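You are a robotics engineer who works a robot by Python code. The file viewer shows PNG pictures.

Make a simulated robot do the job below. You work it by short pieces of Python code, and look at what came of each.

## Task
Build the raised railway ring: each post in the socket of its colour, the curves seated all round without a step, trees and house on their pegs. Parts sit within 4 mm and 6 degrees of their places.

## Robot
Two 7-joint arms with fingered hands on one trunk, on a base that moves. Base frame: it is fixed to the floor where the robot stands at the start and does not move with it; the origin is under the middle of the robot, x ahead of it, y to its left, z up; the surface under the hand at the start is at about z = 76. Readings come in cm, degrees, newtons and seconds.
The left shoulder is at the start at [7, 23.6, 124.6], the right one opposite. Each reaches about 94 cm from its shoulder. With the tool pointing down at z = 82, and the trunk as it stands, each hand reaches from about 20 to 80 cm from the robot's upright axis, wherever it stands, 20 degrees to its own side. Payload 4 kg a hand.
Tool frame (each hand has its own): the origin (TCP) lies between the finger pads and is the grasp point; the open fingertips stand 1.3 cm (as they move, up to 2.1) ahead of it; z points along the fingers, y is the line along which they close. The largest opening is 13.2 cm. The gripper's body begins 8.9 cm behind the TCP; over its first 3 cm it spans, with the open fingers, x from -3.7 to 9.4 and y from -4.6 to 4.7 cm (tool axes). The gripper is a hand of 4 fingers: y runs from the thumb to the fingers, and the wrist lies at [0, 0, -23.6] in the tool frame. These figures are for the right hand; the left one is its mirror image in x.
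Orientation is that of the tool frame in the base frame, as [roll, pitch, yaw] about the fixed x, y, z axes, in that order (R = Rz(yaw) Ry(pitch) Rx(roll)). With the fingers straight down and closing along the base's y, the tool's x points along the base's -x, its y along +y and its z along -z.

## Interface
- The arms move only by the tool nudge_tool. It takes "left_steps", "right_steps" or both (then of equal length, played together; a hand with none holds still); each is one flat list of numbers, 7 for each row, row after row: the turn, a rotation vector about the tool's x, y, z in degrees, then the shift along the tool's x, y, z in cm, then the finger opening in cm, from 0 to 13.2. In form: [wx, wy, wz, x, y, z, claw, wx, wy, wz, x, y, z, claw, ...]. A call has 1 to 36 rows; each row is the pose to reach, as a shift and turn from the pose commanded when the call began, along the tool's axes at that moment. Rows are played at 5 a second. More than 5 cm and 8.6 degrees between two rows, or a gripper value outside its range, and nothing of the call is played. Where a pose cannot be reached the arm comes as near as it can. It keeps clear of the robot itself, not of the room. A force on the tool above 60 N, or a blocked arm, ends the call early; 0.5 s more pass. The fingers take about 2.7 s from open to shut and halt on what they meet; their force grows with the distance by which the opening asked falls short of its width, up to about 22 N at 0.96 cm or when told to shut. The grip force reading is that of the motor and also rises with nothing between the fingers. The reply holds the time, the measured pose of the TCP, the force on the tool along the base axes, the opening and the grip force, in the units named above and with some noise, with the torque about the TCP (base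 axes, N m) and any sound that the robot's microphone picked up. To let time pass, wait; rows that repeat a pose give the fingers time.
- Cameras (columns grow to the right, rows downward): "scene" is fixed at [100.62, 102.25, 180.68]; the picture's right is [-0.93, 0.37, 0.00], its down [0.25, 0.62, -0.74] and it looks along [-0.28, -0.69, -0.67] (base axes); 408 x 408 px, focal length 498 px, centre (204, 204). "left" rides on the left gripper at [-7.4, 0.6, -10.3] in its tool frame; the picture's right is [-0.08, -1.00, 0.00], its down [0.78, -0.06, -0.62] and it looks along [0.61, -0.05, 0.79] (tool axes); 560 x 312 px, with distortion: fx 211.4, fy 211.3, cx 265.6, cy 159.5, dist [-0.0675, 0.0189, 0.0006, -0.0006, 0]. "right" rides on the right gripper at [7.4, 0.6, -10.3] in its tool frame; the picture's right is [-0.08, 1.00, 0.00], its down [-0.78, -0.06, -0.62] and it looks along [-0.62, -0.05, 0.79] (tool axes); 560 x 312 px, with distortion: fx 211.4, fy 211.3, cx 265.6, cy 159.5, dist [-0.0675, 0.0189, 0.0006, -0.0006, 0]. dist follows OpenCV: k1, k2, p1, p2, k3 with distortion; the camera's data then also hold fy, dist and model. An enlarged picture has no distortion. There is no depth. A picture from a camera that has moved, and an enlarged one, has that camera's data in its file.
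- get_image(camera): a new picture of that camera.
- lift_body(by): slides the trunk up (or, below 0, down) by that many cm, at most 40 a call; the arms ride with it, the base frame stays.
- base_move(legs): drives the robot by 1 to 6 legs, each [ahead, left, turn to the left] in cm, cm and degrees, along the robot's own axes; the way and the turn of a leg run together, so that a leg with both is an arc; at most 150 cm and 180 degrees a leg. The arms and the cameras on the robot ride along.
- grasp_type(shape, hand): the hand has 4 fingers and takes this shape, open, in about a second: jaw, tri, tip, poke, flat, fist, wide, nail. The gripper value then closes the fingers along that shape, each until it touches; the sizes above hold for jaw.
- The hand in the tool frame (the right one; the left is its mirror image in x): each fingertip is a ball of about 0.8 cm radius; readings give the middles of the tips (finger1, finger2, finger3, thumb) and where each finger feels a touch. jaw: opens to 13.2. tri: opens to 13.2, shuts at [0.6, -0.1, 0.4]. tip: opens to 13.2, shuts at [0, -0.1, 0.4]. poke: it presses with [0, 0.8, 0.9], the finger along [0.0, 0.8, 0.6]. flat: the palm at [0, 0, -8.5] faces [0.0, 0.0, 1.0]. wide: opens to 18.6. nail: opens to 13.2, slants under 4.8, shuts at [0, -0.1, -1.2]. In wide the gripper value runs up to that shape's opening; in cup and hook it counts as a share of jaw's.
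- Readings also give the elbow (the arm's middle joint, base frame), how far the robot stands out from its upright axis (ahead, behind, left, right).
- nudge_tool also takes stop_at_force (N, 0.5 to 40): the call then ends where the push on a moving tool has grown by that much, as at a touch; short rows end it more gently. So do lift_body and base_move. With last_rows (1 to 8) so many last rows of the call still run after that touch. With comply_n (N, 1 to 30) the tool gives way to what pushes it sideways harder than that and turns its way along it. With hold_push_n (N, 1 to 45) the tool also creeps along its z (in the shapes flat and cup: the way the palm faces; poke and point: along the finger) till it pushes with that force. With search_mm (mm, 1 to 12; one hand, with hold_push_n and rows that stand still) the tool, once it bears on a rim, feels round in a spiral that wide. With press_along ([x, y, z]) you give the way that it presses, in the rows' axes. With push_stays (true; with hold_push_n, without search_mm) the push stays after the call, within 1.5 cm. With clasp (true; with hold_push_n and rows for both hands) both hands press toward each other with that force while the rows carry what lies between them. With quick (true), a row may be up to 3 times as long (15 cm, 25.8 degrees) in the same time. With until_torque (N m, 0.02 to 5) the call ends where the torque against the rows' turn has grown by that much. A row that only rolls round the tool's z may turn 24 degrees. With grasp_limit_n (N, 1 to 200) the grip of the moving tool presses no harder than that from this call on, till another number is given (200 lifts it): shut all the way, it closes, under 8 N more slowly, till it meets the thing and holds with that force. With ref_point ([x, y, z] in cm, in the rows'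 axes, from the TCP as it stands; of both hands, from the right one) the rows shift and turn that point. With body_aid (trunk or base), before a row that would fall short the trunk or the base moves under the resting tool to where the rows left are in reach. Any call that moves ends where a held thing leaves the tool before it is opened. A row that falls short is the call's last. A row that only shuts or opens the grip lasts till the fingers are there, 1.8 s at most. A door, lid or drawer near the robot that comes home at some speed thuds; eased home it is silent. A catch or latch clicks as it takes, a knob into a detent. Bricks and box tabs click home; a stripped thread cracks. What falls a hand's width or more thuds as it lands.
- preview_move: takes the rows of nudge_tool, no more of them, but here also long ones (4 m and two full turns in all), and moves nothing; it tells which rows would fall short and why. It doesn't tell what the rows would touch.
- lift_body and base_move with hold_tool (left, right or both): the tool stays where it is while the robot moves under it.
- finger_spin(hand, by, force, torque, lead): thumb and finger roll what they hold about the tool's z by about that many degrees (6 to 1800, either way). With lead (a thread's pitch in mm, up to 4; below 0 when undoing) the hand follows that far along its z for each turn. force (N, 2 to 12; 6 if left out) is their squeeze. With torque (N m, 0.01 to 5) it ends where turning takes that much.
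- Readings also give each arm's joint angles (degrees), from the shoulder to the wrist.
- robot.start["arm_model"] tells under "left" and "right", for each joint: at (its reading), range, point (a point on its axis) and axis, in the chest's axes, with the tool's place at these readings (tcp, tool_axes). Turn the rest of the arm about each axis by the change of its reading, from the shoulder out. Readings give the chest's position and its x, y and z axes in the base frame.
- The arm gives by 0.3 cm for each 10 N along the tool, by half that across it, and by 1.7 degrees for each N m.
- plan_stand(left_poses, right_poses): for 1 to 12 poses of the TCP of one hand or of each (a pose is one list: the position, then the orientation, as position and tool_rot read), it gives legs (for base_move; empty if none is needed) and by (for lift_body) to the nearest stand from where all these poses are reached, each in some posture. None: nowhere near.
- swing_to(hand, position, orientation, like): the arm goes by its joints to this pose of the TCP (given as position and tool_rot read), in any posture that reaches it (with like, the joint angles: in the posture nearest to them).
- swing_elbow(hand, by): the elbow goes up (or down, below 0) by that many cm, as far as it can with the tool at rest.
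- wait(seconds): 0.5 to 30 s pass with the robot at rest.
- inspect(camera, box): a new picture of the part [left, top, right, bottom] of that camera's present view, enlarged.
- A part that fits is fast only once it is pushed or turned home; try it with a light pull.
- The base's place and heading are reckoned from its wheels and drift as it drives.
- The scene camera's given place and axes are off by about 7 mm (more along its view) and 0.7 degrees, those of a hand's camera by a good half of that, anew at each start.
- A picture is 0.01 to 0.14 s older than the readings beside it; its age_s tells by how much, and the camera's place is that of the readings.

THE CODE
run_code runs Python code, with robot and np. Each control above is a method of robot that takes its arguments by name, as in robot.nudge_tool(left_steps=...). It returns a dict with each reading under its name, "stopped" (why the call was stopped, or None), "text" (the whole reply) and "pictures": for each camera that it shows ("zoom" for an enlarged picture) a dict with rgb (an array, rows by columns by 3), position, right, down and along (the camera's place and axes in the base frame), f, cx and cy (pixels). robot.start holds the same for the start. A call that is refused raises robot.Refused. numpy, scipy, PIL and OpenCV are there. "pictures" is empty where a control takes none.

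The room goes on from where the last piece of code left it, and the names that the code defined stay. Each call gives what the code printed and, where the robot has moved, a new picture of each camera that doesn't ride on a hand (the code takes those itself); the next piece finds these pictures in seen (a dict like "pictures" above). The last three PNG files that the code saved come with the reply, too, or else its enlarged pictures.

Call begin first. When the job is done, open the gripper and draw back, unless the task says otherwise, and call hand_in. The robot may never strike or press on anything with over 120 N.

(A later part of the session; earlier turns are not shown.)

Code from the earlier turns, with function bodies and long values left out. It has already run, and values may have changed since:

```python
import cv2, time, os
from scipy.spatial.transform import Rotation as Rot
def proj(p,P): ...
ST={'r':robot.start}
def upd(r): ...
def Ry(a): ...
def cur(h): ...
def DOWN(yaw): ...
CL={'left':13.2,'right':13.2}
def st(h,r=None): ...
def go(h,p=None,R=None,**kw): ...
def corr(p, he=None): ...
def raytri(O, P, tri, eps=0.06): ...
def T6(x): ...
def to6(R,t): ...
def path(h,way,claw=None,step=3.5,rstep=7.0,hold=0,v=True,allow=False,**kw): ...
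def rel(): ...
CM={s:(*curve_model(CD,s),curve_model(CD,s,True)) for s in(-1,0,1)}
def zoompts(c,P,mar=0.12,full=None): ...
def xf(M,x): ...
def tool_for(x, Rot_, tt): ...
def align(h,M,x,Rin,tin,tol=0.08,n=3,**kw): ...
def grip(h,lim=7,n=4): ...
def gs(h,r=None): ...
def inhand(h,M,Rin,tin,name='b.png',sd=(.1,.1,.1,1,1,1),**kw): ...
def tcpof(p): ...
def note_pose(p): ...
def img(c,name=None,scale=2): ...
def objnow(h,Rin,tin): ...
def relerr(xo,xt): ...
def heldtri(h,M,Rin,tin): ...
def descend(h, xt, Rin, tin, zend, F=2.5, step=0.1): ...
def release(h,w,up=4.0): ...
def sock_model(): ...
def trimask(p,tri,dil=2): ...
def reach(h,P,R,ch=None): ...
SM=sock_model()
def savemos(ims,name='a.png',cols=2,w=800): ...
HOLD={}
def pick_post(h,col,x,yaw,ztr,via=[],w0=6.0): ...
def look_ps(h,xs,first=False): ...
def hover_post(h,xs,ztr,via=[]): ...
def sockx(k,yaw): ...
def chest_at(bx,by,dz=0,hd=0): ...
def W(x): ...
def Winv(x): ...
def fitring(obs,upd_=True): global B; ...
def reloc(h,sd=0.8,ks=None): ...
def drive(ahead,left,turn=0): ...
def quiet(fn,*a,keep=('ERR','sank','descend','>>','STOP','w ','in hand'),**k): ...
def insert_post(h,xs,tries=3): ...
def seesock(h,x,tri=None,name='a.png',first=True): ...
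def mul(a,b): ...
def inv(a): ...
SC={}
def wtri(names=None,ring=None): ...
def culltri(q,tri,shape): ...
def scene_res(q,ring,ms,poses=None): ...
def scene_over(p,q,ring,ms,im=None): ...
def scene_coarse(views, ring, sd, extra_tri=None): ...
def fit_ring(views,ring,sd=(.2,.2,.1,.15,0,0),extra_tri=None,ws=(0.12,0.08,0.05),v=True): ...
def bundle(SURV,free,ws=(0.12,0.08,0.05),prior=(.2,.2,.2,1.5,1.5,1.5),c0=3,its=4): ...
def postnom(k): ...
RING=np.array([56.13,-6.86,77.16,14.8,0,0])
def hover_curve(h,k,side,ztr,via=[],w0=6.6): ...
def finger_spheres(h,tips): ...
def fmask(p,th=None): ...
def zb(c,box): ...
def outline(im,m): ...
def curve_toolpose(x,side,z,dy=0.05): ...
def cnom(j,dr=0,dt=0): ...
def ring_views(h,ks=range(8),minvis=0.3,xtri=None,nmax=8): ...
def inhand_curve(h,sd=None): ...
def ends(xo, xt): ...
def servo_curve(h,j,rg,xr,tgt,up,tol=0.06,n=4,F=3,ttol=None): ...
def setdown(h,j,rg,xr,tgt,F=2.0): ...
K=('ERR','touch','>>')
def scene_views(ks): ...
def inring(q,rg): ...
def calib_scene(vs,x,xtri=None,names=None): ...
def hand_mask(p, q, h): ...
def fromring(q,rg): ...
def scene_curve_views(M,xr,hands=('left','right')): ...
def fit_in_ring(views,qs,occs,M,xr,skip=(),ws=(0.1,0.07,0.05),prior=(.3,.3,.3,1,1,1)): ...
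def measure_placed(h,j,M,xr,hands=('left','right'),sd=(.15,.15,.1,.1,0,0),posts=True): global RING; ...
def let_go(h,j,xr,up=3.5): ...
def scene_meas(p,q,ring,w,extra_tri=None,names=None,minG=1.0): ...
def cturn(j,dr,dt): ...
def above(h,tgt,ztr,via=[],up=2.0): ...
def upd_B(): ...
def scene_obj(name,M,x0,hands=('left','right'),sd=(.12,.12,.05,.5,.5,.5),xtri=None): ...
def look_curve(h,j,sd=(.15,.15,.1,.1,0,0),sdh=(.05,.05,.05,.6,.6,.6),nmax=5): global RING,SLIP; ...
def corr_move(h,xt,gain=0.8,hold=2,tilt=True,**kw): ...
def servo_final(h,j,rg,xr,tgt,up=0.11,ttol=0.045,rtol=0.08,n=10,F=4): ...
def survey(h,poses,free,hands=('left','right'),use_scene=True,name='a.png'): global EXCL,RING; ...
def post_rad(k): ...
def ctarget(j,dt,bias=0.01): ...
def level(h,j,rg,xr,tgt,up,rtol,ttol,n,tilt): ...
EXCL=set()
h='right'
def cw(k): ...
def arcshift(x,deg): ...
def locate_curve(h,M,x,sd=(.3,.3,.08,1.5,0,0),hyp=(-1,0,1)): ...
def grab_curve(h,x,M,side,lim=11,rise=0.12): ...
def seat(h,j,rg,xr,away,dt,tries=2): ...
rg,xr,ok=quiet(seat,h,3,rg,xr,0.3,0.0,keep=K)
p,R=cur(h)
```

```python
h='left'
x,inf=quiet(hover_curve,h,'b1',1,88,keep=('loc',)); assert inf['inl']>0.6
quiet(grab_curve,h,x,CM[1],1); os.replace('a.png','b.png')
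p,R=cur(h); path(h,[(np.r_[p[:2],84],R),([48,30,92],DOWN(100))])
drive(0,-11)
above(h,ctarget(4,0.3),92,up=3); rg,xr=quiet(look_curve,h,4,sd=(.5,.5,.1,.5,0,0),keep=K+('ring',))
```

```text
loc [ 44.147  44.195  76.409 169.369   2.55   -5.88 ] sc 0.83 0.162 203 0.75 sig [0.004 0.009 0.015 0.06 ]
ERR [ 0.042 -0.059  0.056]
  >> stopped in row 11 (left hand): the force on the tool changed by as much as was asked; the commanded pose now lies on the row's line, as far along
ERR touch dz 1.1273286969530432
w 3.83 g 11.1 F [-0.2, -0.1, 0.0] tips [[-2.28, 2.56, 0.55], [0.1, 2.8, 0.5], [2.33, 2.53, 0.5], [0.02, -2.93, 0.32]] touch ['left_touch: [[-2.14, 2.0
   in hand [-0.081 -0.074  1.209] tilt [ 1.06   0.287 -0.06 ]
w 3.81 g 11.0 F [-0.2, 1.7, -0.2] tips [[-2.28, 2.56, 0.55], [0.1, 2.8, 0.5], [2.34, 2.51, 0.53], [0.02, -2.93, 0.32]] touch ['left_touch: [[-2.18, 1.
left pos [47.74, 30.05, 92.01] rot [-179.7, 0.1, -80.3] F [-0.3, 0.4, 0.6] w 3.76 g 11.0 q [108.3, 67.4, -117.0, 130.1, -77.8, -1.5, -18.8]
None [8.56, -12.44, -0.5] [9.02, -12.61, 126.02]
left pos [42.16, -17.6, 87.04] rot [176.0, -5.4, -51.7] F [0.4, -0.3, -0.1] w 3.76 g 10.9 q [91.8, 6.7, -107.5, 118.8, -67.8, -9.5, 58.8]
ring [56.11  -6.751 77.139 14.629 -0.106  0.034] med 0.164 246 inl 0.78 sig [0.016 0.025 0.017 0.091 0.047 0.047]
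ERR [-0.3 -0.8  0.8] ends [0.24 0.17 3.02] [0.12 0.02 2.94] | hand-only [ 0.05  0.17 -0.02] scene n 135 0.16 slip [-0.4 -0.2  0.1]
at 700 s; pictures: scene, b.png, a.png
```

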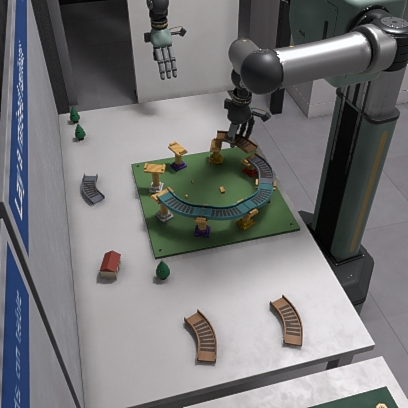

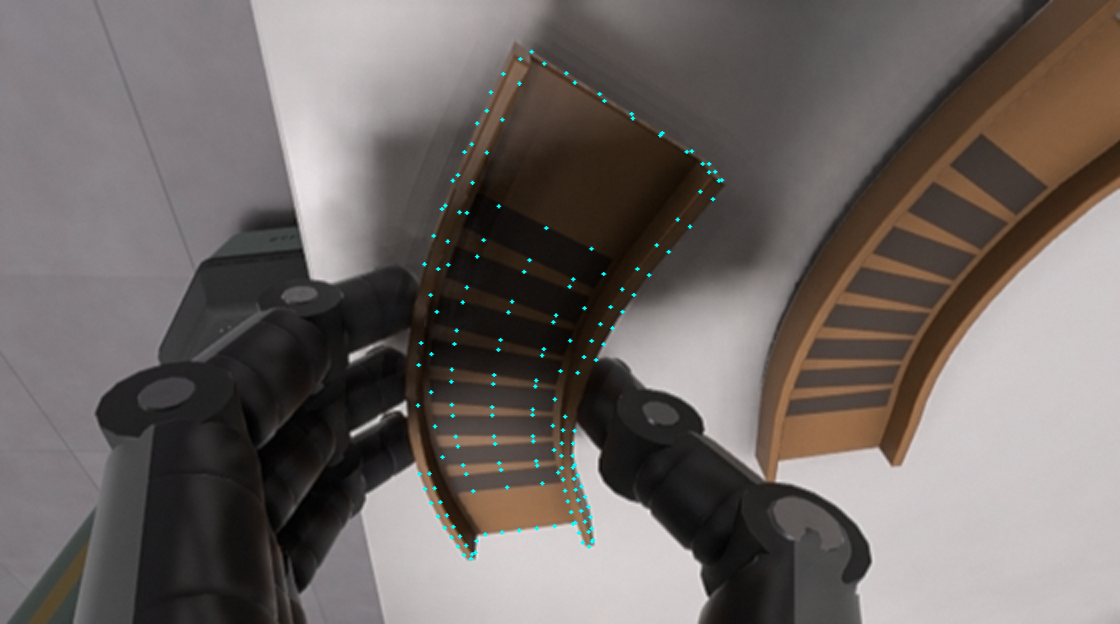

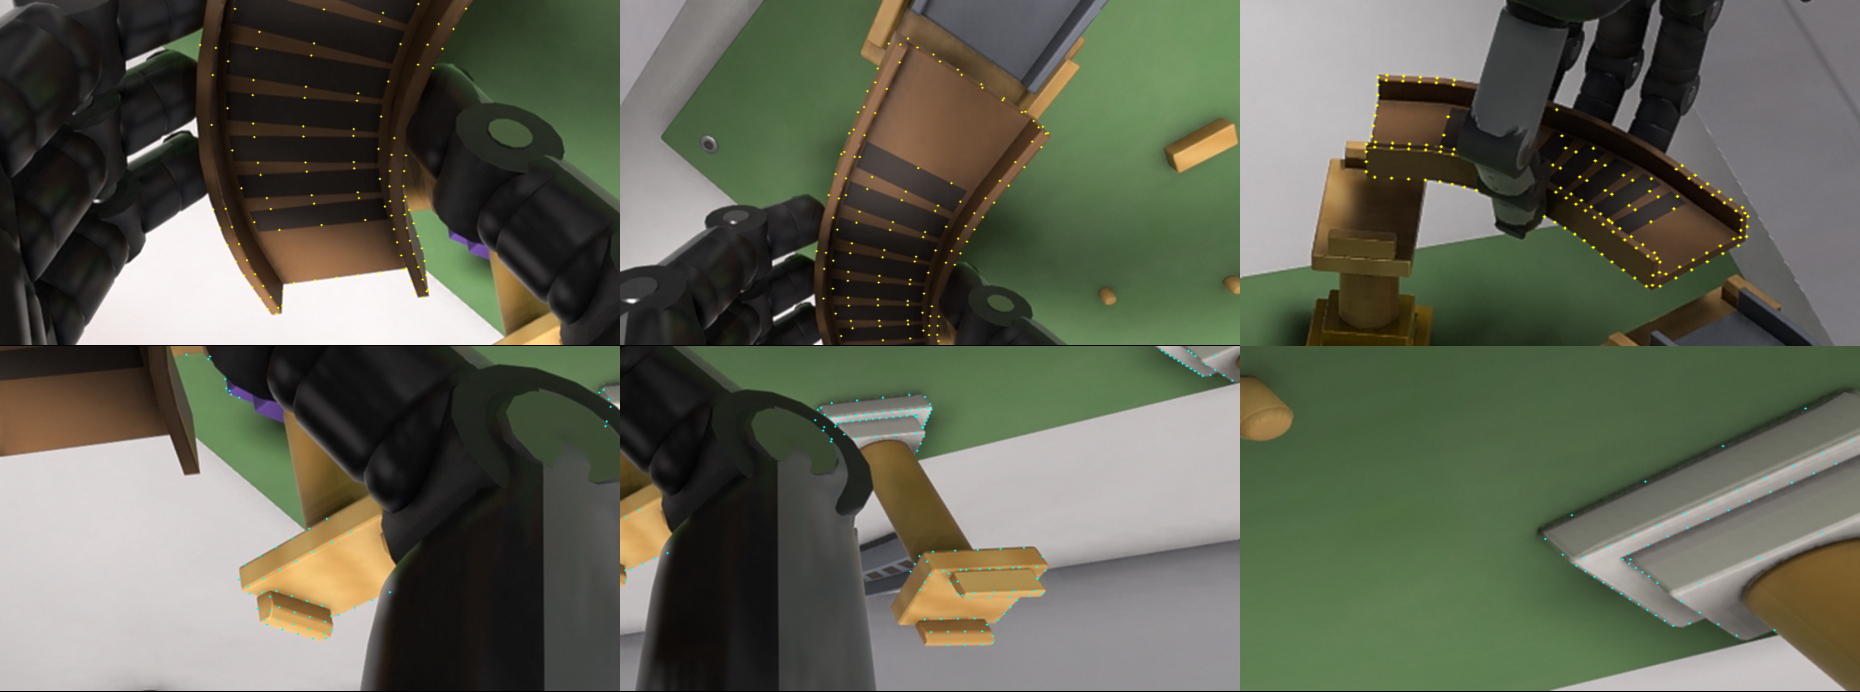

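```python
def ring_views(h,ks=range(8),minvis=0.3,xtri=None,nmax=8):
    f=img(h); f['tips']=ST['r'][h+'_fingertips']; q=corr(f); m=fmask(f); out=[]; cand=[]; tri=wtri() if xtri is None else np.r_[wtri(),xtri]
    for k in ks:
        P=np.r_[xf(SM,mul(RING,SC['s%d'%k][1]))[::3],xf(SC['P%d'%k][0],mul(RING,SC['P%d'%k][1]))]; c=mul(RING,postnom(k))[:2]
        for n in ('C%d'%k,'C%d'%((k-1)%8)):
            if n in SC and n not in EXCL: Pc=xf(SC[n][0],mul(RING,SC[n][1])); P=np.r_[P,Pc[np.linalg.norm(Pc[:,:2]-c,axis=1)<4.5]]
        ok=((P-q['position'])@q['along'])>4; uv=proj(q,P); ok&=(uv[:,0]>0)&(uv[:,0]<559)&(uv[:,1]>0)&(uv[:,1]<311); ok[ok]=m[uv[ok,1].astype(int),uv[ok,0].astype(int)]==0
        ok[ok]=~raytri(q['position'],P[ok],tri)
        if ok.sum()>16: cand.append((np.linalg.norm(c-cur(h)[0][:2]),k,P[ok]))
    for d,k,P in sorted(cand,key=lambda c:c[0])[:nmax]: p=zoompts(h,P,mar=0.15,full=f); p['k']=k; p['xtri']=xtri; out.append(p)
    return out
def servo_final(h,j,rg,xr,tgt,up=0.12,ttol=0.05,rtol=0.08,n=10,F=4):
    for i in range(n+1):
        en=ends(xr,tgt); e,a=relerr(xr,tgt)
        if max(abs(en[0][0]),abs(en[1][0]))<rtol and max(abs(en[0][1]),abs(en[1][1]))<ttol and np.abs(a[:2]).max()<2 and max(en[0][2],en[1][2])<0.22: return rg,xr,True
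        if i==n: break
        r=corr_move(h,mul(rg,tgt+np.array([0,0,up,0,0,0])),gain=0.65,tilt=False,stop_at_force=F,allow=True)
        rg,xr=look_curve(h,j)
        if r['stopped'] or np.abs(SLIP).max()>1.5: print('ERR contact/slip'); break
    return rg,xr,False
rg,xr=quiet(look_curve,h,4,keep=K+('ring',))
rg,xr,ok=quiet(seat,h,4,rg,xr,0.3,0.0,keep=K); print(ok); st(h)
```

```text
ring [56.177 -6.798 77.126 14.809 -0.016  0.108] med 0.172 283 inl 0.76 sig [0.01  0.005 0.013 0.015 0.032 0.036]
ERR [-0.2 -0.6  0.9] ends [0.3  0.23 2.95] [0.18 0.02 2.9 ] | hand-only [ 0.01 -0.01  0.03] scene n 134 0.15 slip [ 0.1 -0.  -0. ]
ERR [ 0.1 -0.5  1.4] ends [0.19 0.39 1.58] [0.11 0.27 1.6 ] | hand-only [ 0.01 -0.    0.02] scene n 137 0.17 slip [-0.1  0.   0. ]
ERR [-0.2 -0.   1.4] ends [0.14 0.25 1.59] [-0.02  0.2   1.53] | hand-only [ 0.01 -0.    0.01] scene n 136 0.17 slip [ 0. -0. -0.]
ERR [0.1 0.1 1. ] ends [0.04 0.28 0.98] [0.02 0.25 1.  ] | hand-only [ 0.01 -0.    0.  ] scene n 134 0.18 slip [-0.1 -0.  -0. ]
ERR [0.1 0.2 0.9] ends [0.05 0.18 0.76] [-0.03  0.17  0.78] | hand-only [ 0.01 -0.    0.01] scene n 133 0.15 slip [0.1 0.  0. ]
ERR [0.  0.3 0.5] ends [0.05 0.15 0.65] [0.04 0.11 0.66] | hand-only [ 0.02 -0.01  0.04] scene n 132 0.16 slip [ 0.2  0.  -0. ]
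ERR [0.  0.2 0.4] ends [0.06 0.05 0.77] [-0.02  0.03  0.78] | hand-only [ 0.01 -0.01  0.01] scene n 131 0.17 slip [-0.2 -0.   0. ]
ERR [0.  0.1 0.4] ends [ 0.04 -0.    0.24] [-0.06  0.01  0.25] | hand-only [0.   0.   0.01] scene n 117 0.16 slip [-0.  0.  0.]
ERR [-0.   0.2  0.4] ends [0.05 0.02 0.26] [-0.05  0.01  0.25] | hand-only [ 0.01 -0.01  0.02] scene n 116 0.17 slip [ 0.1 -0.  -0. ]
ERR [-0.   0.2 -0.1] ends [-0.06 -0.02  0.18] [-0.04  0.02  0.17] | hand-only [0.   0.   0.01] scene n 118 0.17 slip [-0.   0.1 -0. ]
ERR [-0.1  0.2 -0.1] ends [ 0.05 -0.01  0.11] [ 0.04 -0.04  0.09] | hand-only [ 0.01 -0.    0.01] scene n 115 0.17 slip [ 0.1 -0.  -0. ]
True
left pos [42.262, -17.405, 84.313] rot [176.869, -5.549, -52.712] F [-0.8, 0.6, 0.3] w 3.76 g 10.8 q [88.9, 6.0, -110.3, 116.7, -66.3, -13.2, 55.9]
at 709 s; pictures: scene, a.png
```

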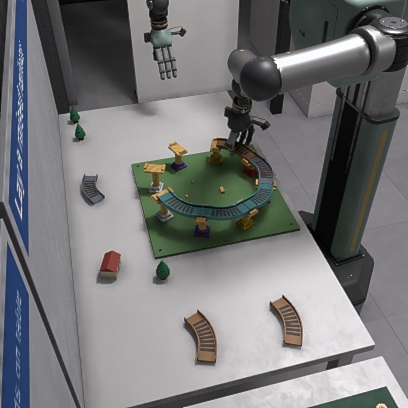

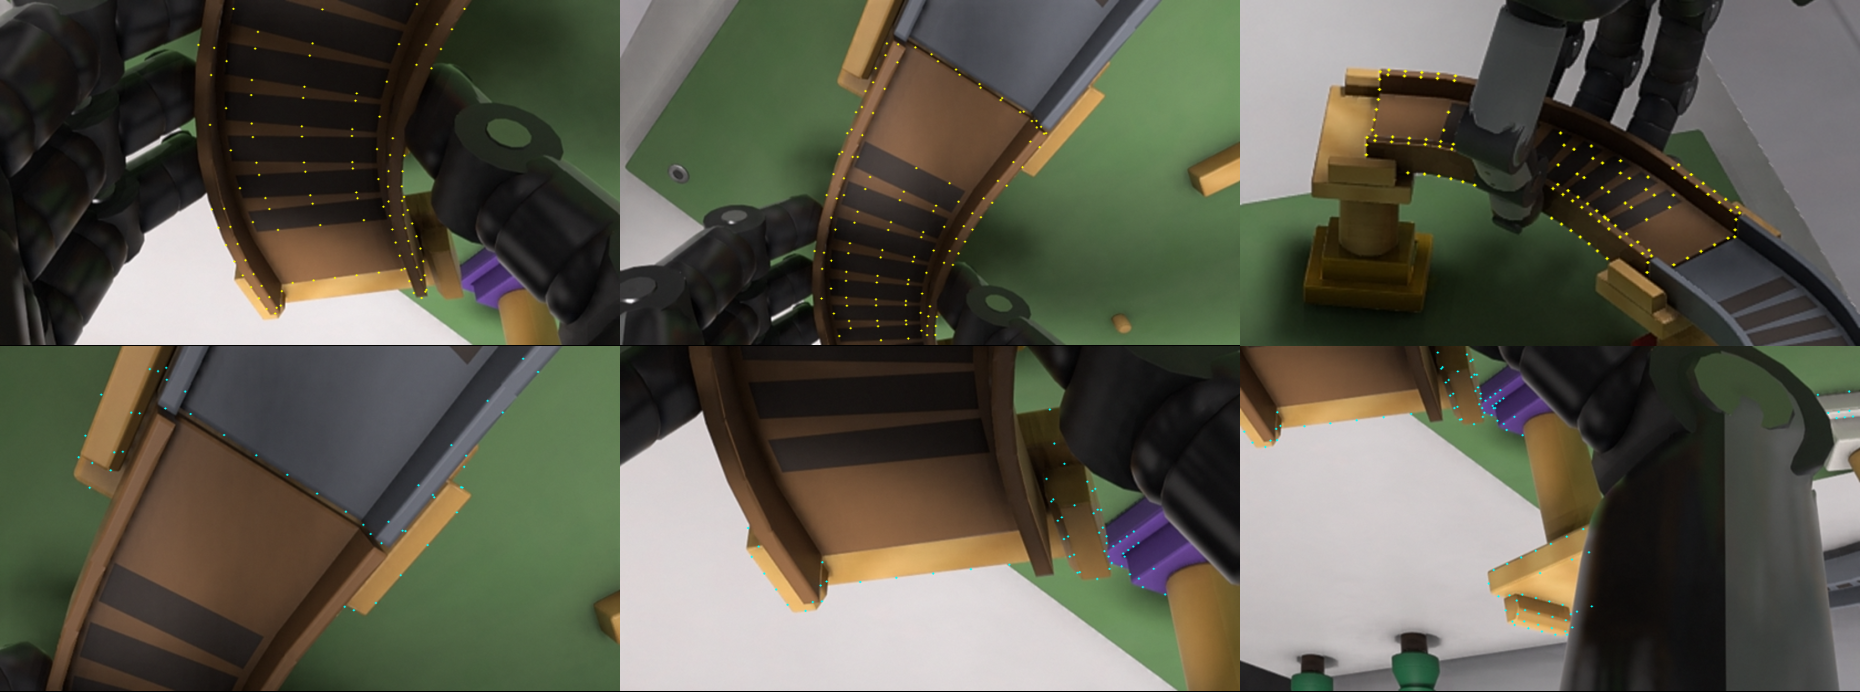

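```python
x=quiet(let_go,h,4,xr,keep=K); upd_B()
x,inf=quiet(hover_curve,h,'b2',1,92,via=[([52,15,92],DOWN(100))],keep=('loc',)); assert inf['inl']>0.6
quiet(grab_curve,h,x,CM[1],1); os.replace('a.png','b.png')
p,R=cur(h); path(h,[(np.r_[p[:2],84],R),([54,28,92],DOWN(100))],v=False)
above(h,ctarget(5,0.3),92,up=2.2); rg,xr=quiet(look_curve,h,5,sd=(.3,.3,.1,.3,0,0),keep=K+('ring',))
```

```text
ERR placed 4 [0.076 0.001 0.039] [ 0.087  0.255 -0.157] ends [0.051 0.028 0.037] [ 0.089 -0.03   0.057]
loc [ 55.89   43.664  76.348 168.466   2.55   -5.88 ] sc 0.83 0.154 204 0.72 sig [0.004 0.009 0.015 0.06 ]
ERR [-0.046  0.2    0.089]
ERR [0.041 0.032 0.014]
  >> stopped in row 12 (left hand): the force on the tool changed by as much as was asked; the commanded pose now lies on the row's line, as far along
ERR touch dz 1.1396135859375676
w 3.84 g 11.0 F [0.2, 0.1, -0.2] tips [[-2.32, 2.61, 0.5], [0.03, 2.82, 0.49], [2.32, 2.61, 0.52], [-0.01, -2.89, 0.34]] touch ['left_touch: [[-2.21, 
   in hand [-0.011 -0.06   1.174] tilt [ 1.314 -0.124 -0.246]
w 3.77 g 10.4 F [-0.7, -0.5, -0.9] tips [[-2.32, 2.61, 0.5], [0.03, 2.82, 0.49], [2.32, 2.61, 0.52], [-0.01, -2.89, 0.34]] touch ['left_touch: [[-2.23
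left pos [54.91, -24.13, 87.41] rot [175.8, -5.7, -6.3] F [0.8, 0.0, 0.3] w 3.72 g 10.5 q [93.0, -3.7, -108.3, 89.9, -67.0, -2.8, 87.7]
ring [56.319 -6.828 77.142 14.756 -0.082  0.076] med 0.227 469 inl 0.67 sig [0.009 0.009 0.013 0.017 0.038 0.024]
ERR [-0.8  0.1  2.4] ends [-0.04  1.09  1.83] [0.23 0.99 1.65] | hand-only [ 0.01 -0.22  0.14] scene n 134 0.47 slip [ 0.1 -0.8 -0.7]
at 735 s; pictures: scene, b.png, a.png
```

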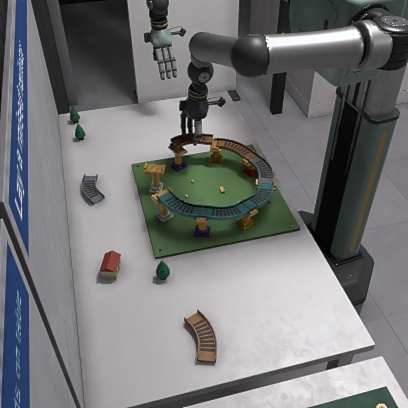

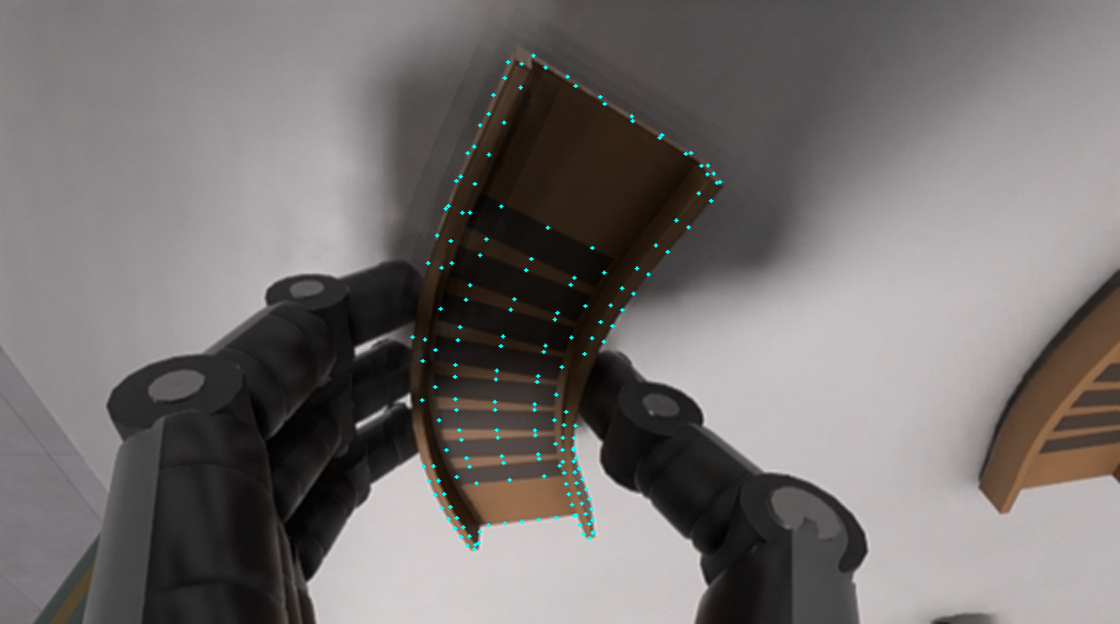

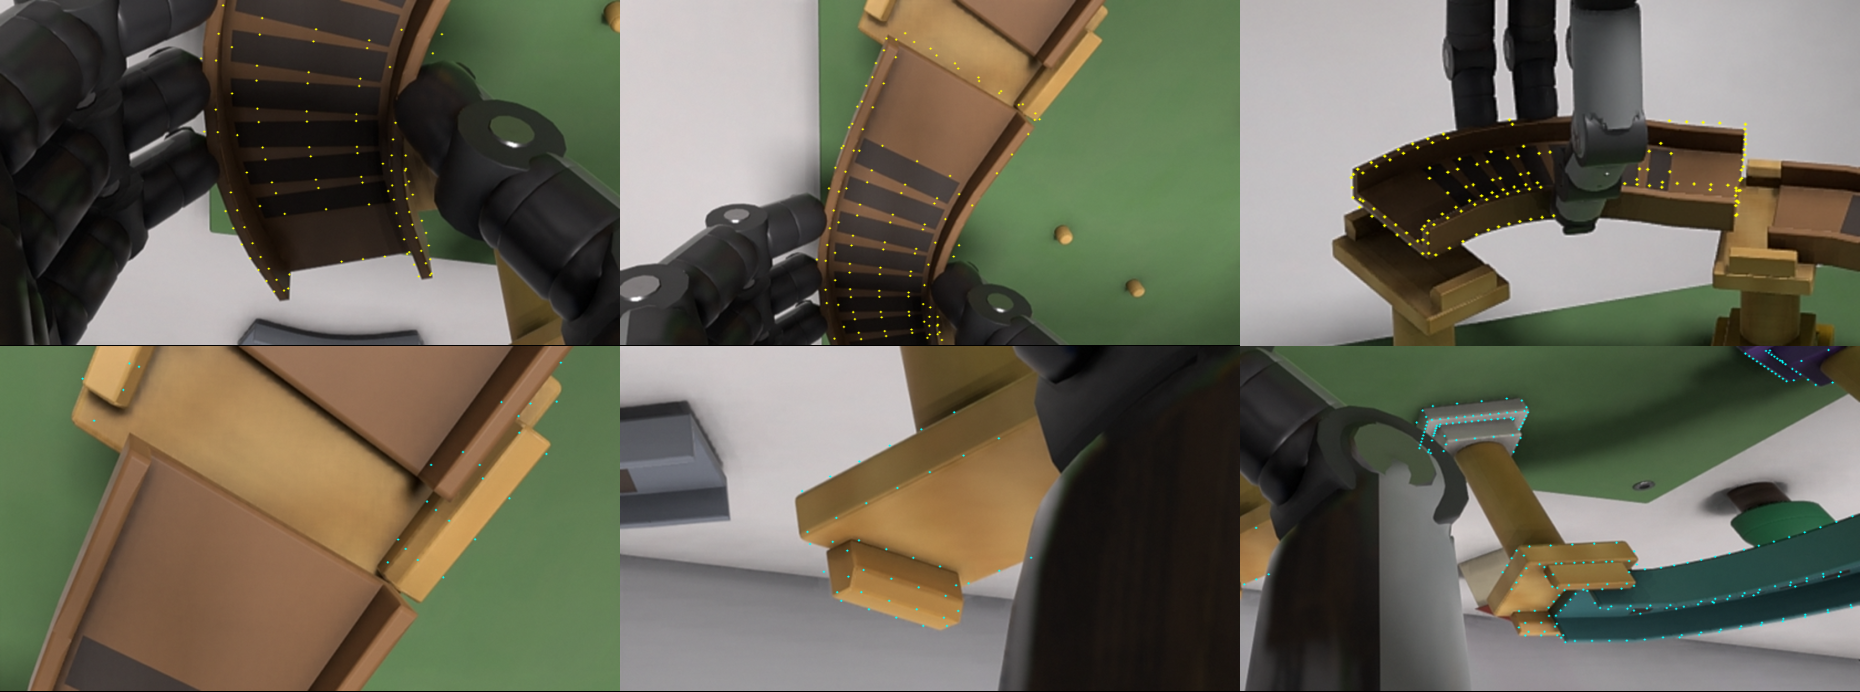

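```python
r=upd(robot.wait(seconds=0.5)); gs(h); print(HOLD[h][2])
rg,xr=look_curve(h,5,sd=(.2,.2,.1,.2,0,0),sdh=(.25,.25,.25,2.5,2.5,2.5))
```

```text
w 3.72 g 11.0 F [0.3, 0.6, -0.1] tips [[-2.32, 2.61, 0.5], [0.02, 2.74, 0.46], [2.29, 2.44, 0.5], [-0.01, -2.89, 0.34]] touch ['left_touch: [[-2.32, 2.02, 0.49], [0.09, 2.12, 0.49], [2.15, 1.92, 0.45], [0.03, -2.31, 0.4]]']
[-0.155 -0.154  1.502]
   in hand [ 0.058 -0.141  1.798] d [0.213 0.012 0.296] [-1.129  2.334 -0.463] 0.137 0.85
ring [56.291 -6.874 77.163 14.765 -0.062  0.074] med 0.206 377 inl 0.70 sig [0.009 0.009 0.013 0.016 0.041 0.021]
ERR [ 1.5 -1.2  2.5] ends [-0.04  1.13  1.37] [0.23 1.03 1.7 ] | hand-only [ 0.   -0.01  0.01] scene n 158 0.22 slip [-1.1  2.3 -0.5]
at 736 s; pictures: scene, a.png
```

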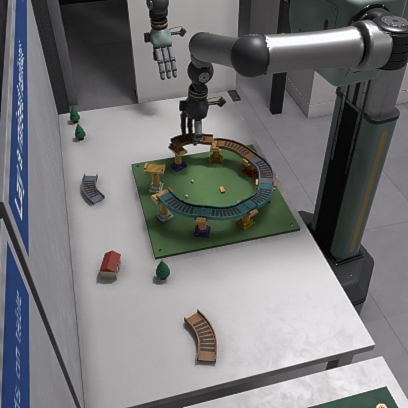

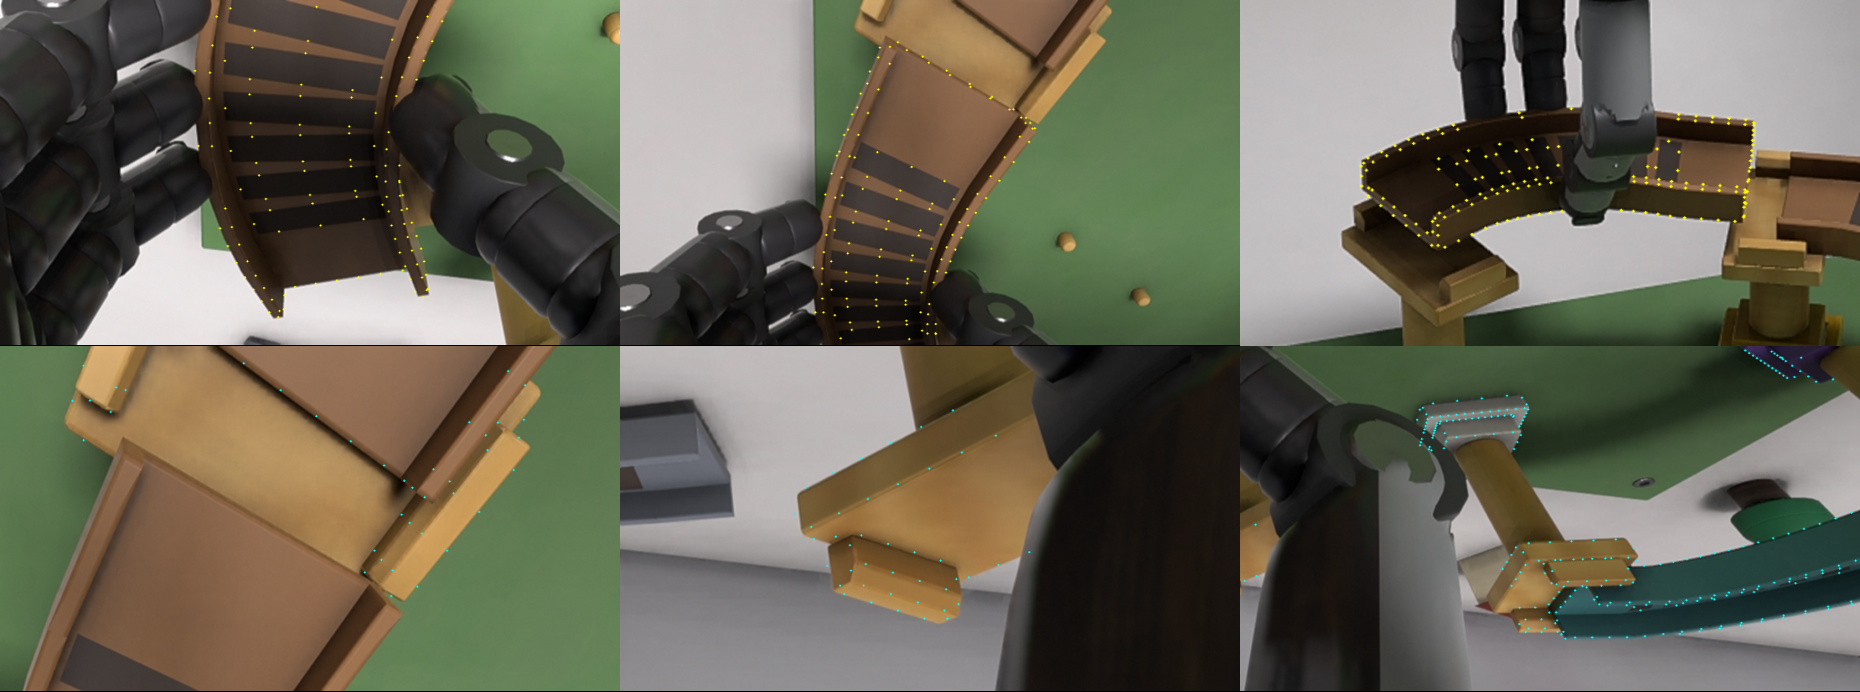

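```python
def corr_move(h,xt,gain=0.8,hold=2,tilt=True,step=0.4,**kw):
    M,Rin,tin=HOLD[h]; xo=objnow(h,Rin,tin); Ro,to=T6(xo); Rt,tt=T6(xt)
    rv=Rot.from_matrix(Rt@Ro.T).as_rotvec(); d=tt-to
    d=d*np.where(np.abs(d)<0.3,gain,1)
    if not tilt: rv[:2]=0
    gr=1 if np.degrees(np.linalg.norm(rv))>1 else 0.6
    P,R=tool_for(to6(Rot.from_rotvec(rv*gr).as_matrix()@Ro,to+d),Rin,tin)
    return go(h,P,R,step=step,rstep=1.0,hold=hold,v=False,**kw)
K2=K+('in hand',)
rg,xr,ok=quiet(level,h,5,rg,xr,ctarget(5,0.3),1.15,0.1,0.15,2,True,keep=K2); print(ok)
```

```text
in hand [ 0.063 -0.163  1.781] d [ 0.006 -0.022 -0.017] [-0.229  0.171 -0.073] 0.132 0.87
ERR [0.  0.1 1.3] ends [0.09 0.13 1.12] [-0.12  0.14  1.13] | hand-only [ 0.01 -0.    0.01] scene n 159 0.21 slip [-0.2  0.2 -0.1]
   in hand [ 0.063 -0.173  1.778] d [ 0.    -0.01  -0.003] [-0.231  0.026 -0.054] 0.134 0.87
ERR [ 0.1 -0.2  1.3] ends [0.13 0.18 1.13] [-0.06  0.15  1.15] | hand-only [ 0.01 -0.    0.02] scene n 158 0.21 slip [-0.2  0.  -0.1]
True
at 738 s; pictures: scene, a.png
```

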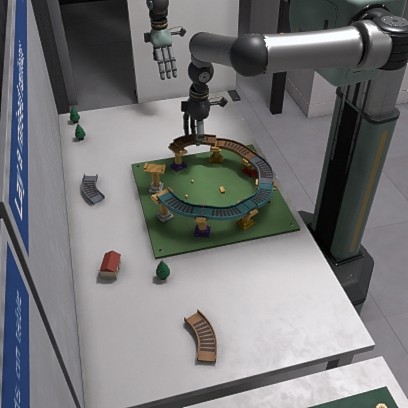

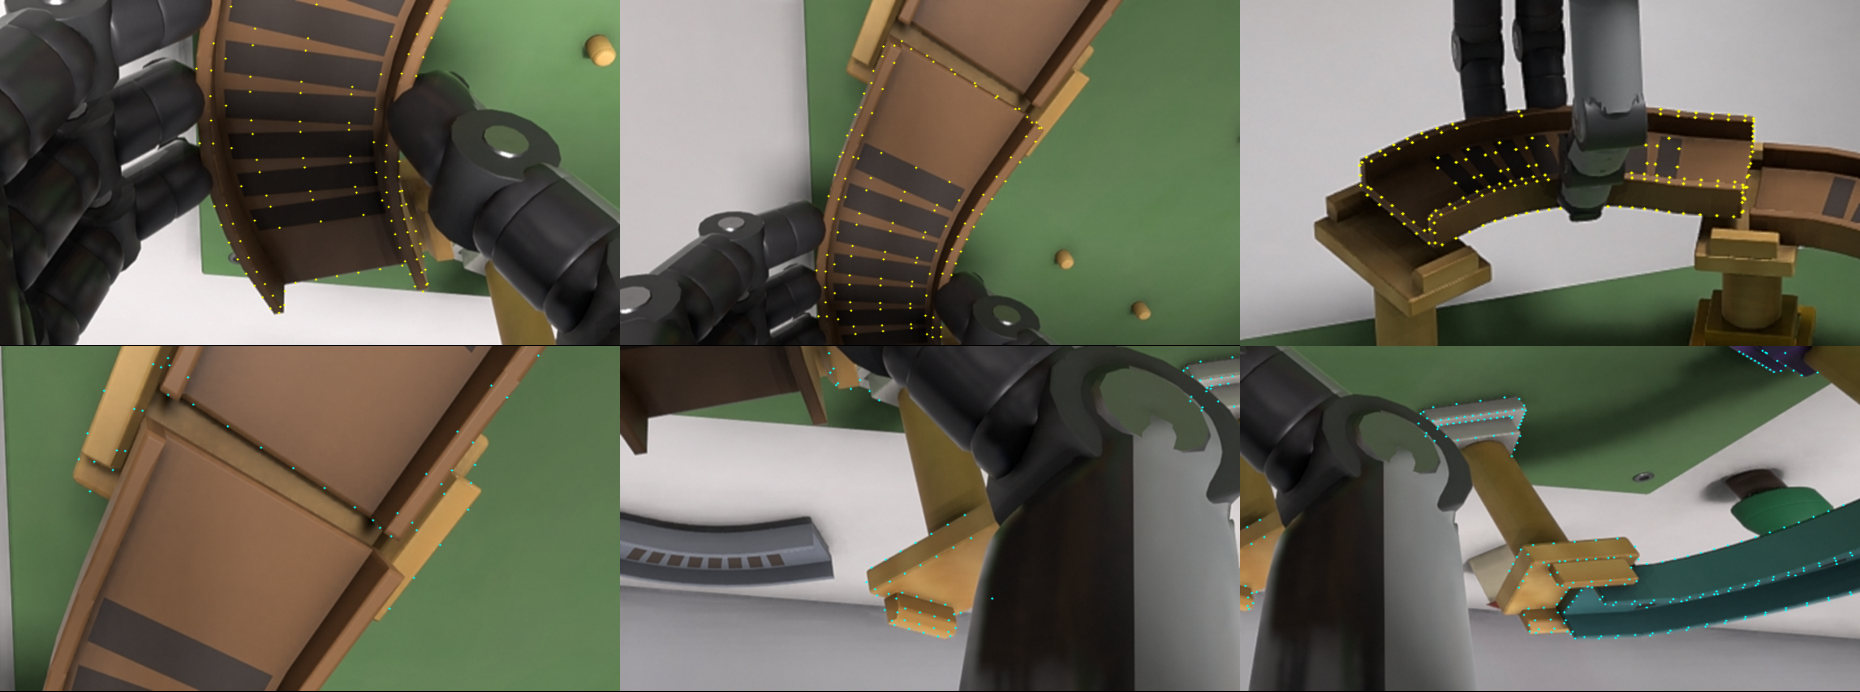

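```python
t1_=ctarget(5,0.03)
rg,xr,ok=quiet(level,h,5,rg,xr,ctarget(5,0.08),0.95,0.06,0.1,5,False,keep=K); print(ok)
if ok: rg,xr,ok=quiet(level,h,5,rg,xr,t1_,0.7,0.06,0.055,6,False,keep=K)
if ok: rg,xr,ok=quiet(level,h,5,rg,xr,t1_,0.25,0.1,0.1,2,False,keep=K)
if ok: rg,xr,ok=quiet(servo_final,h,5,rg,xr,ctarget(5,-0.01,0.03),keep=K)
print(ok)
```

```text
ERR [ 0.2 -0.2  1.3] ends [0.09 0.1  1.02] [-0.15  0.12  1.05] | hand-only [ 0.01 -0.01  0.02] scene n 158 0.23 slip [0.  0.1 0. ]
ERR [ 0.2 -0.   0.9] ends [0.04 0.06 1.02] [-0.12  0.09  1.06] | hand-only [ 0.01 -0.01  0.02] scene n 157 0.23 slip [ 0.1  0.1 -0. ]
True
ERR [-0.  -0.7  0.4] ends [-0.08  0.04  0.68] [-0.11  0.12  0.68] | hand-only [ 0. -0.  0.] scene n 157 0.21 slip [-0.7 -0.1 -0. ]
ERR [-0.1 -0.7  0.4] ends [-0.01  0.04  0.61] [-0.06  0.06  0.58] | hand-only [ 0.   -0.    0.01] scene n 154 0.23 slip [ 0.  -0.1 -0. ]
ERR [-0.1 -0.7  0.4] ends [-0.03 -0.03  0.3 ] [-0.12  0.03  0.28] | hand-only [-0.    0.01  0.  ] scene n 147 0.25 slip [ 0.  0. -0.]
ERR [-0.2 -0.9  0.4] ends [0.07 0.04 0.22] [-0.01  0.01  0.16] | hand-only [-0.  0. -0.] scene n 149 0.29 slip [-0.2 -0.1 -0. ]
True
at 743 s; pictures: scene, a.png
```

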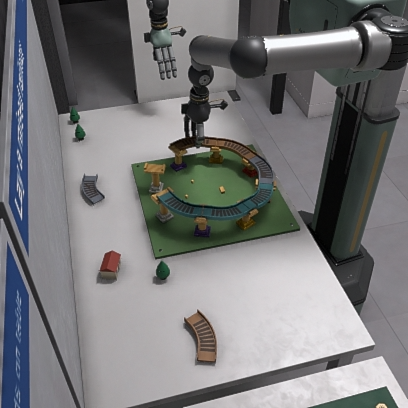

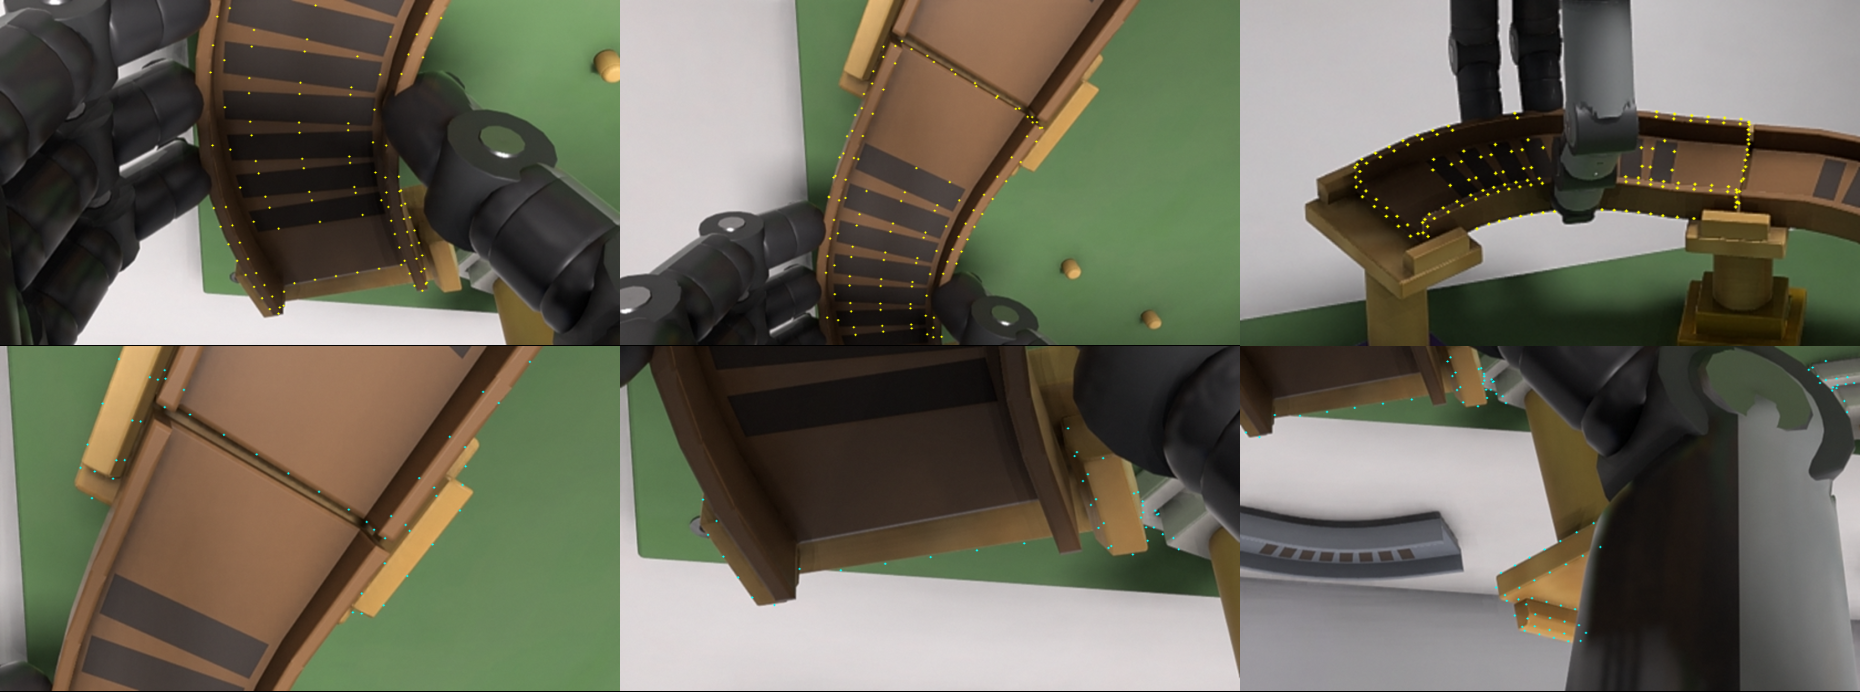

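```python
corr_move(h,mul(rg,ctarget(5,-0.01,0.03)+[0,0,0.05,0,0,0]),tilt=False,stop_at_force=3,allow=True); rg,xr=quiet(look_curve,h,5,keep=K)
rg,xr,ok=quiet(servo_final,h,5,rg,xr,ctarget(5,-0.01,0.03),up=0.1,keep=K); print(ok)
x=quiet(let_go,h,5,xr,keep=K); upd_B(); os.replace('a.png','b.png')
p,R=cur(h); path(h,[(np.r_[p[:2],92],R),([55,18,92],DOWN(100))],hold=2,v=False)
drive(8,10)
x,inf=quiet(hover_curve,h,'b3',1,90,keep=('loc',))
```

```text
ERR [-0.3 -0.7  0.4] ends [ 0.08 -0.11  0.15] [-0.11 -0.1   0.08] | hand-only [ 0.    0.01 -0.  ] scene n 141 0.29 slip [ 0.2 -0.1 -0. ]
ERR [-0.3 -0.1  0.4] ends [-0.01  0.01  0.12] [-0.09  0.05  0.05] | hand-only [0.   0.01 0.01] scene n 149 0.28 slip [ 0.5 -0.   0. ]
ERR [-0.3 -0.9 -0. ] ends [-0.01 -0.09  0.16] [-0.07 -0.06  0.09] | hand-only [0.   0.01 0.  ] scene n 146 0.28 slip [-0.7 -0.2  0.1]
ERR [-0.3 -0.7  0. ] ends [-0.01 -0.08  0.13] [-0.07 -0.05  0.06] | hand-only [0.01 0.01 0.01] scene n 146 0.30 slip [ 0.1 -0.  -0. ]
ERR [-0.3 -0.6  0.1] ends [-0.01 -0.08  0.12] [-0.08 -0.04  0.05] | hand-only [0.01 0.   0.03] scene n 147 0.31 slip [ 0.1 -0.  -0. ]
ERR [-0.3 -0.4  0.1] ends [-0.03  0.07  0.11] [0.01 0.07 0.05] | hand-only [-0.    0.    0.01] scene n 150 0.27 slip [ 0.3  0.1 -0. ]
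ERR [-0.3 -0.3  0.4] ends [0.03 0.07 0.14] [-0.02  0.07  0.07] | hand-only [0.01 0.   0.02] scene n 149 0.28 slip [0.1 0.1 0. ]
ERR [-0.2 -0.   0.5] ends [0.03 0.02 0.09] [-0.06  0.03  0.04] | hand-only [0.02 0.01 0.04] scene n 149 0.27 slip [0.2 0.  0. ]
True
ERR placed 5 [-0.012  0.016  0.045] [0.162 0.379 0.223] ends [0.009 0.014 0.038] [-0.031  0.023  0.075]
None [17.27, -2.25, -0.6] [17.4, -2.67, 126.81]
loc [ 76.925  39.551  76.526 174.125   2.55   -5.88 ] sc 0.83 0.147 204 0.79 sig [0.004 0.008 0.014 0.056]
at 762 s; pictures: scene, b.png, a.png
```

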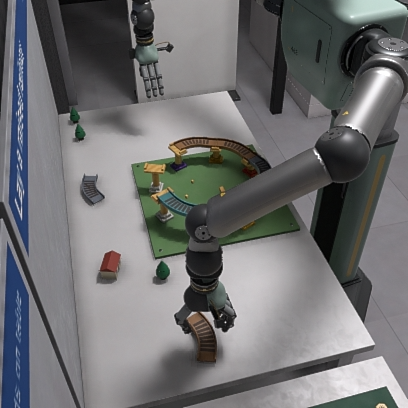

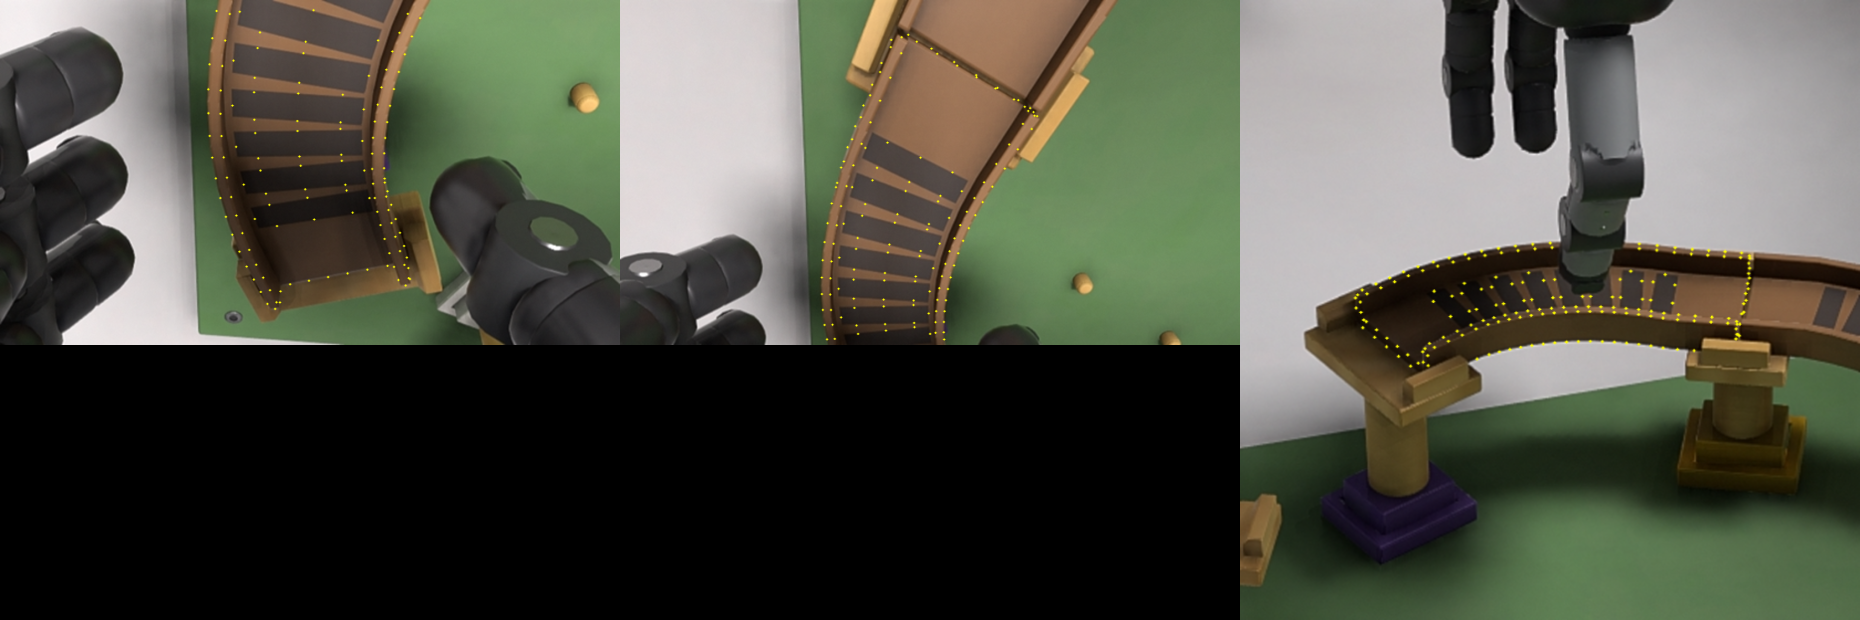

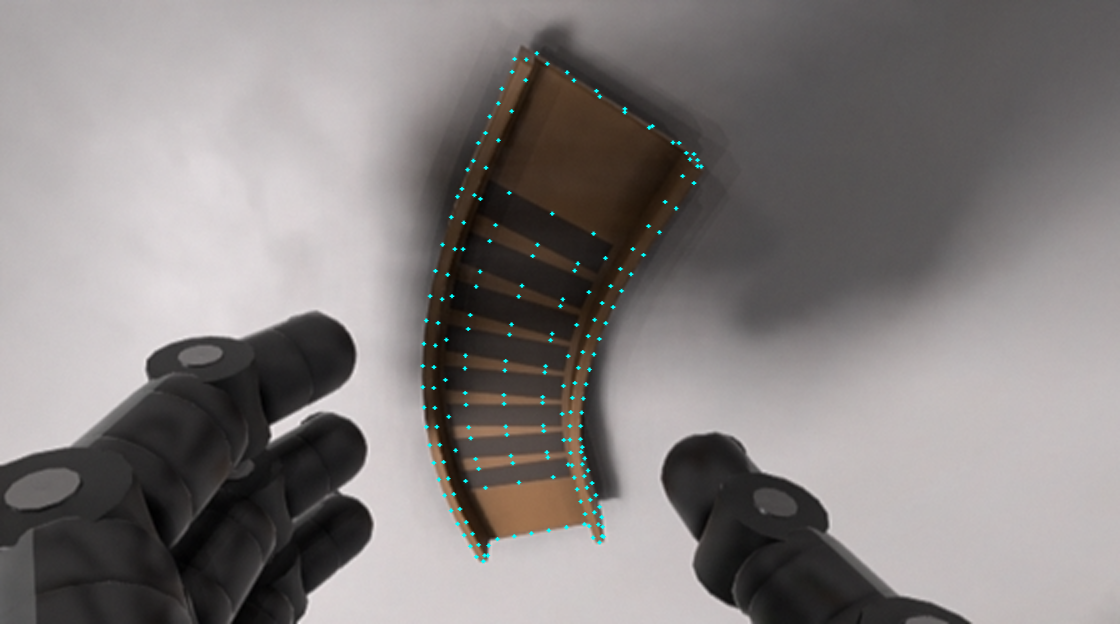

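```python
def mkrows(h,way,claw=None,step=3.5,rstep=7.0,hold=0):
    p0,R0=cur(h); rows=[]; pa,Ra=p0,R0
    c=CL[h] if claw is None else claw; sm=(c==0)
    if sm: step=min(step,2.2); rstep=min(rstep,5)
    for pb,Rb in way:
        pb=np.array(pb,float) if pb is not None else pa; Rb=Ra if Rb is None else Rb
        rv=Rot.from_matrix(Ra.T@Rb).as_rotvec()
        n=max(1,int(np.ceil(max(np.linalg.norm(pb-pa)/step,np.degrees(np.linalg.norm(rv))/rstep))))
        ease=sm and n>2
        if ease: n=int(np.ceil(n*1.4))+1
        for i in range(1,n+1):
            s=(1-np.cos(np.pi*i/n))/2 if ease else i/n
            rows.append((pa+(pb-pa)*s,Ra@Rot.from_rotvec(rv*s).as_matrix(),c))
        pa,Ra=pb,Rb
    rows+= [rows[-1]]*hold
    return rows
def carry(h,way,hold=2):
    for w in way: path(h,[w],hold=hold,v=False); img(h)
def chk(h):
    x,ims=inhand_curve(h,(.12,.12,.12,1.5,1.5,1.5)); savemos(ims); return HOLD[h][2]
quiet(grab_curve,h,x,CM[1],1,lim=10,rise=0.06)
p,R=cur(h); carry(h,[(np.r_[p[:2],84],R),([66,28,93],DOWN(110))]); chk(h)
drive(-3,-14); chk(h)
```

```text
ERR [ 0.086 -0.037  0.126]
  >> stopped in row 12 (left hand): the force on the tool changed by as much as was asked; the commanded pose now lies on the row's line, as far along
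ERR touch dz 1.1095888380612848
w 3.78 g 9.6 F [-0.3, 0.1, 0.5] tips [[-2.3, 2.57, 0.54], [-0.07, 2.79, 0.63], [2.39, 2.54, 0.5], [0.0, -2.89, 0.23]] touch ['left_touch: [[-2.13, 1.9
   in hand [-0.063 -0.057  1.136] tilt [ 0.851 -0.181  0.17 ]
w 3.78 g 9.5 F [-0.5, 0.3, 0.0] tips [[-2.3, 2.57, 0.54], [0.02, 2.76, 0.55], [2.39, 2.54, 0.5], [0.0, -2.89, 0.23]] touch ['left_touch: [[-2.12, 2.05
   in hand [-0.041 -0.09   1.149] d [ 0.022 -0.033  0.013] [ 0.797 -0.347  0.091] 0.145 0.83
None [14.19, -16.25, -0.7] [14.21, -16.58, 127.08]
   in hand [-0.049 -0.085  1.137] d [-0.008  0.005 -0.012] [-0.515 -0.188  0.007] 0.129 0.87
at 778 s; pictures: scene, a.png
```

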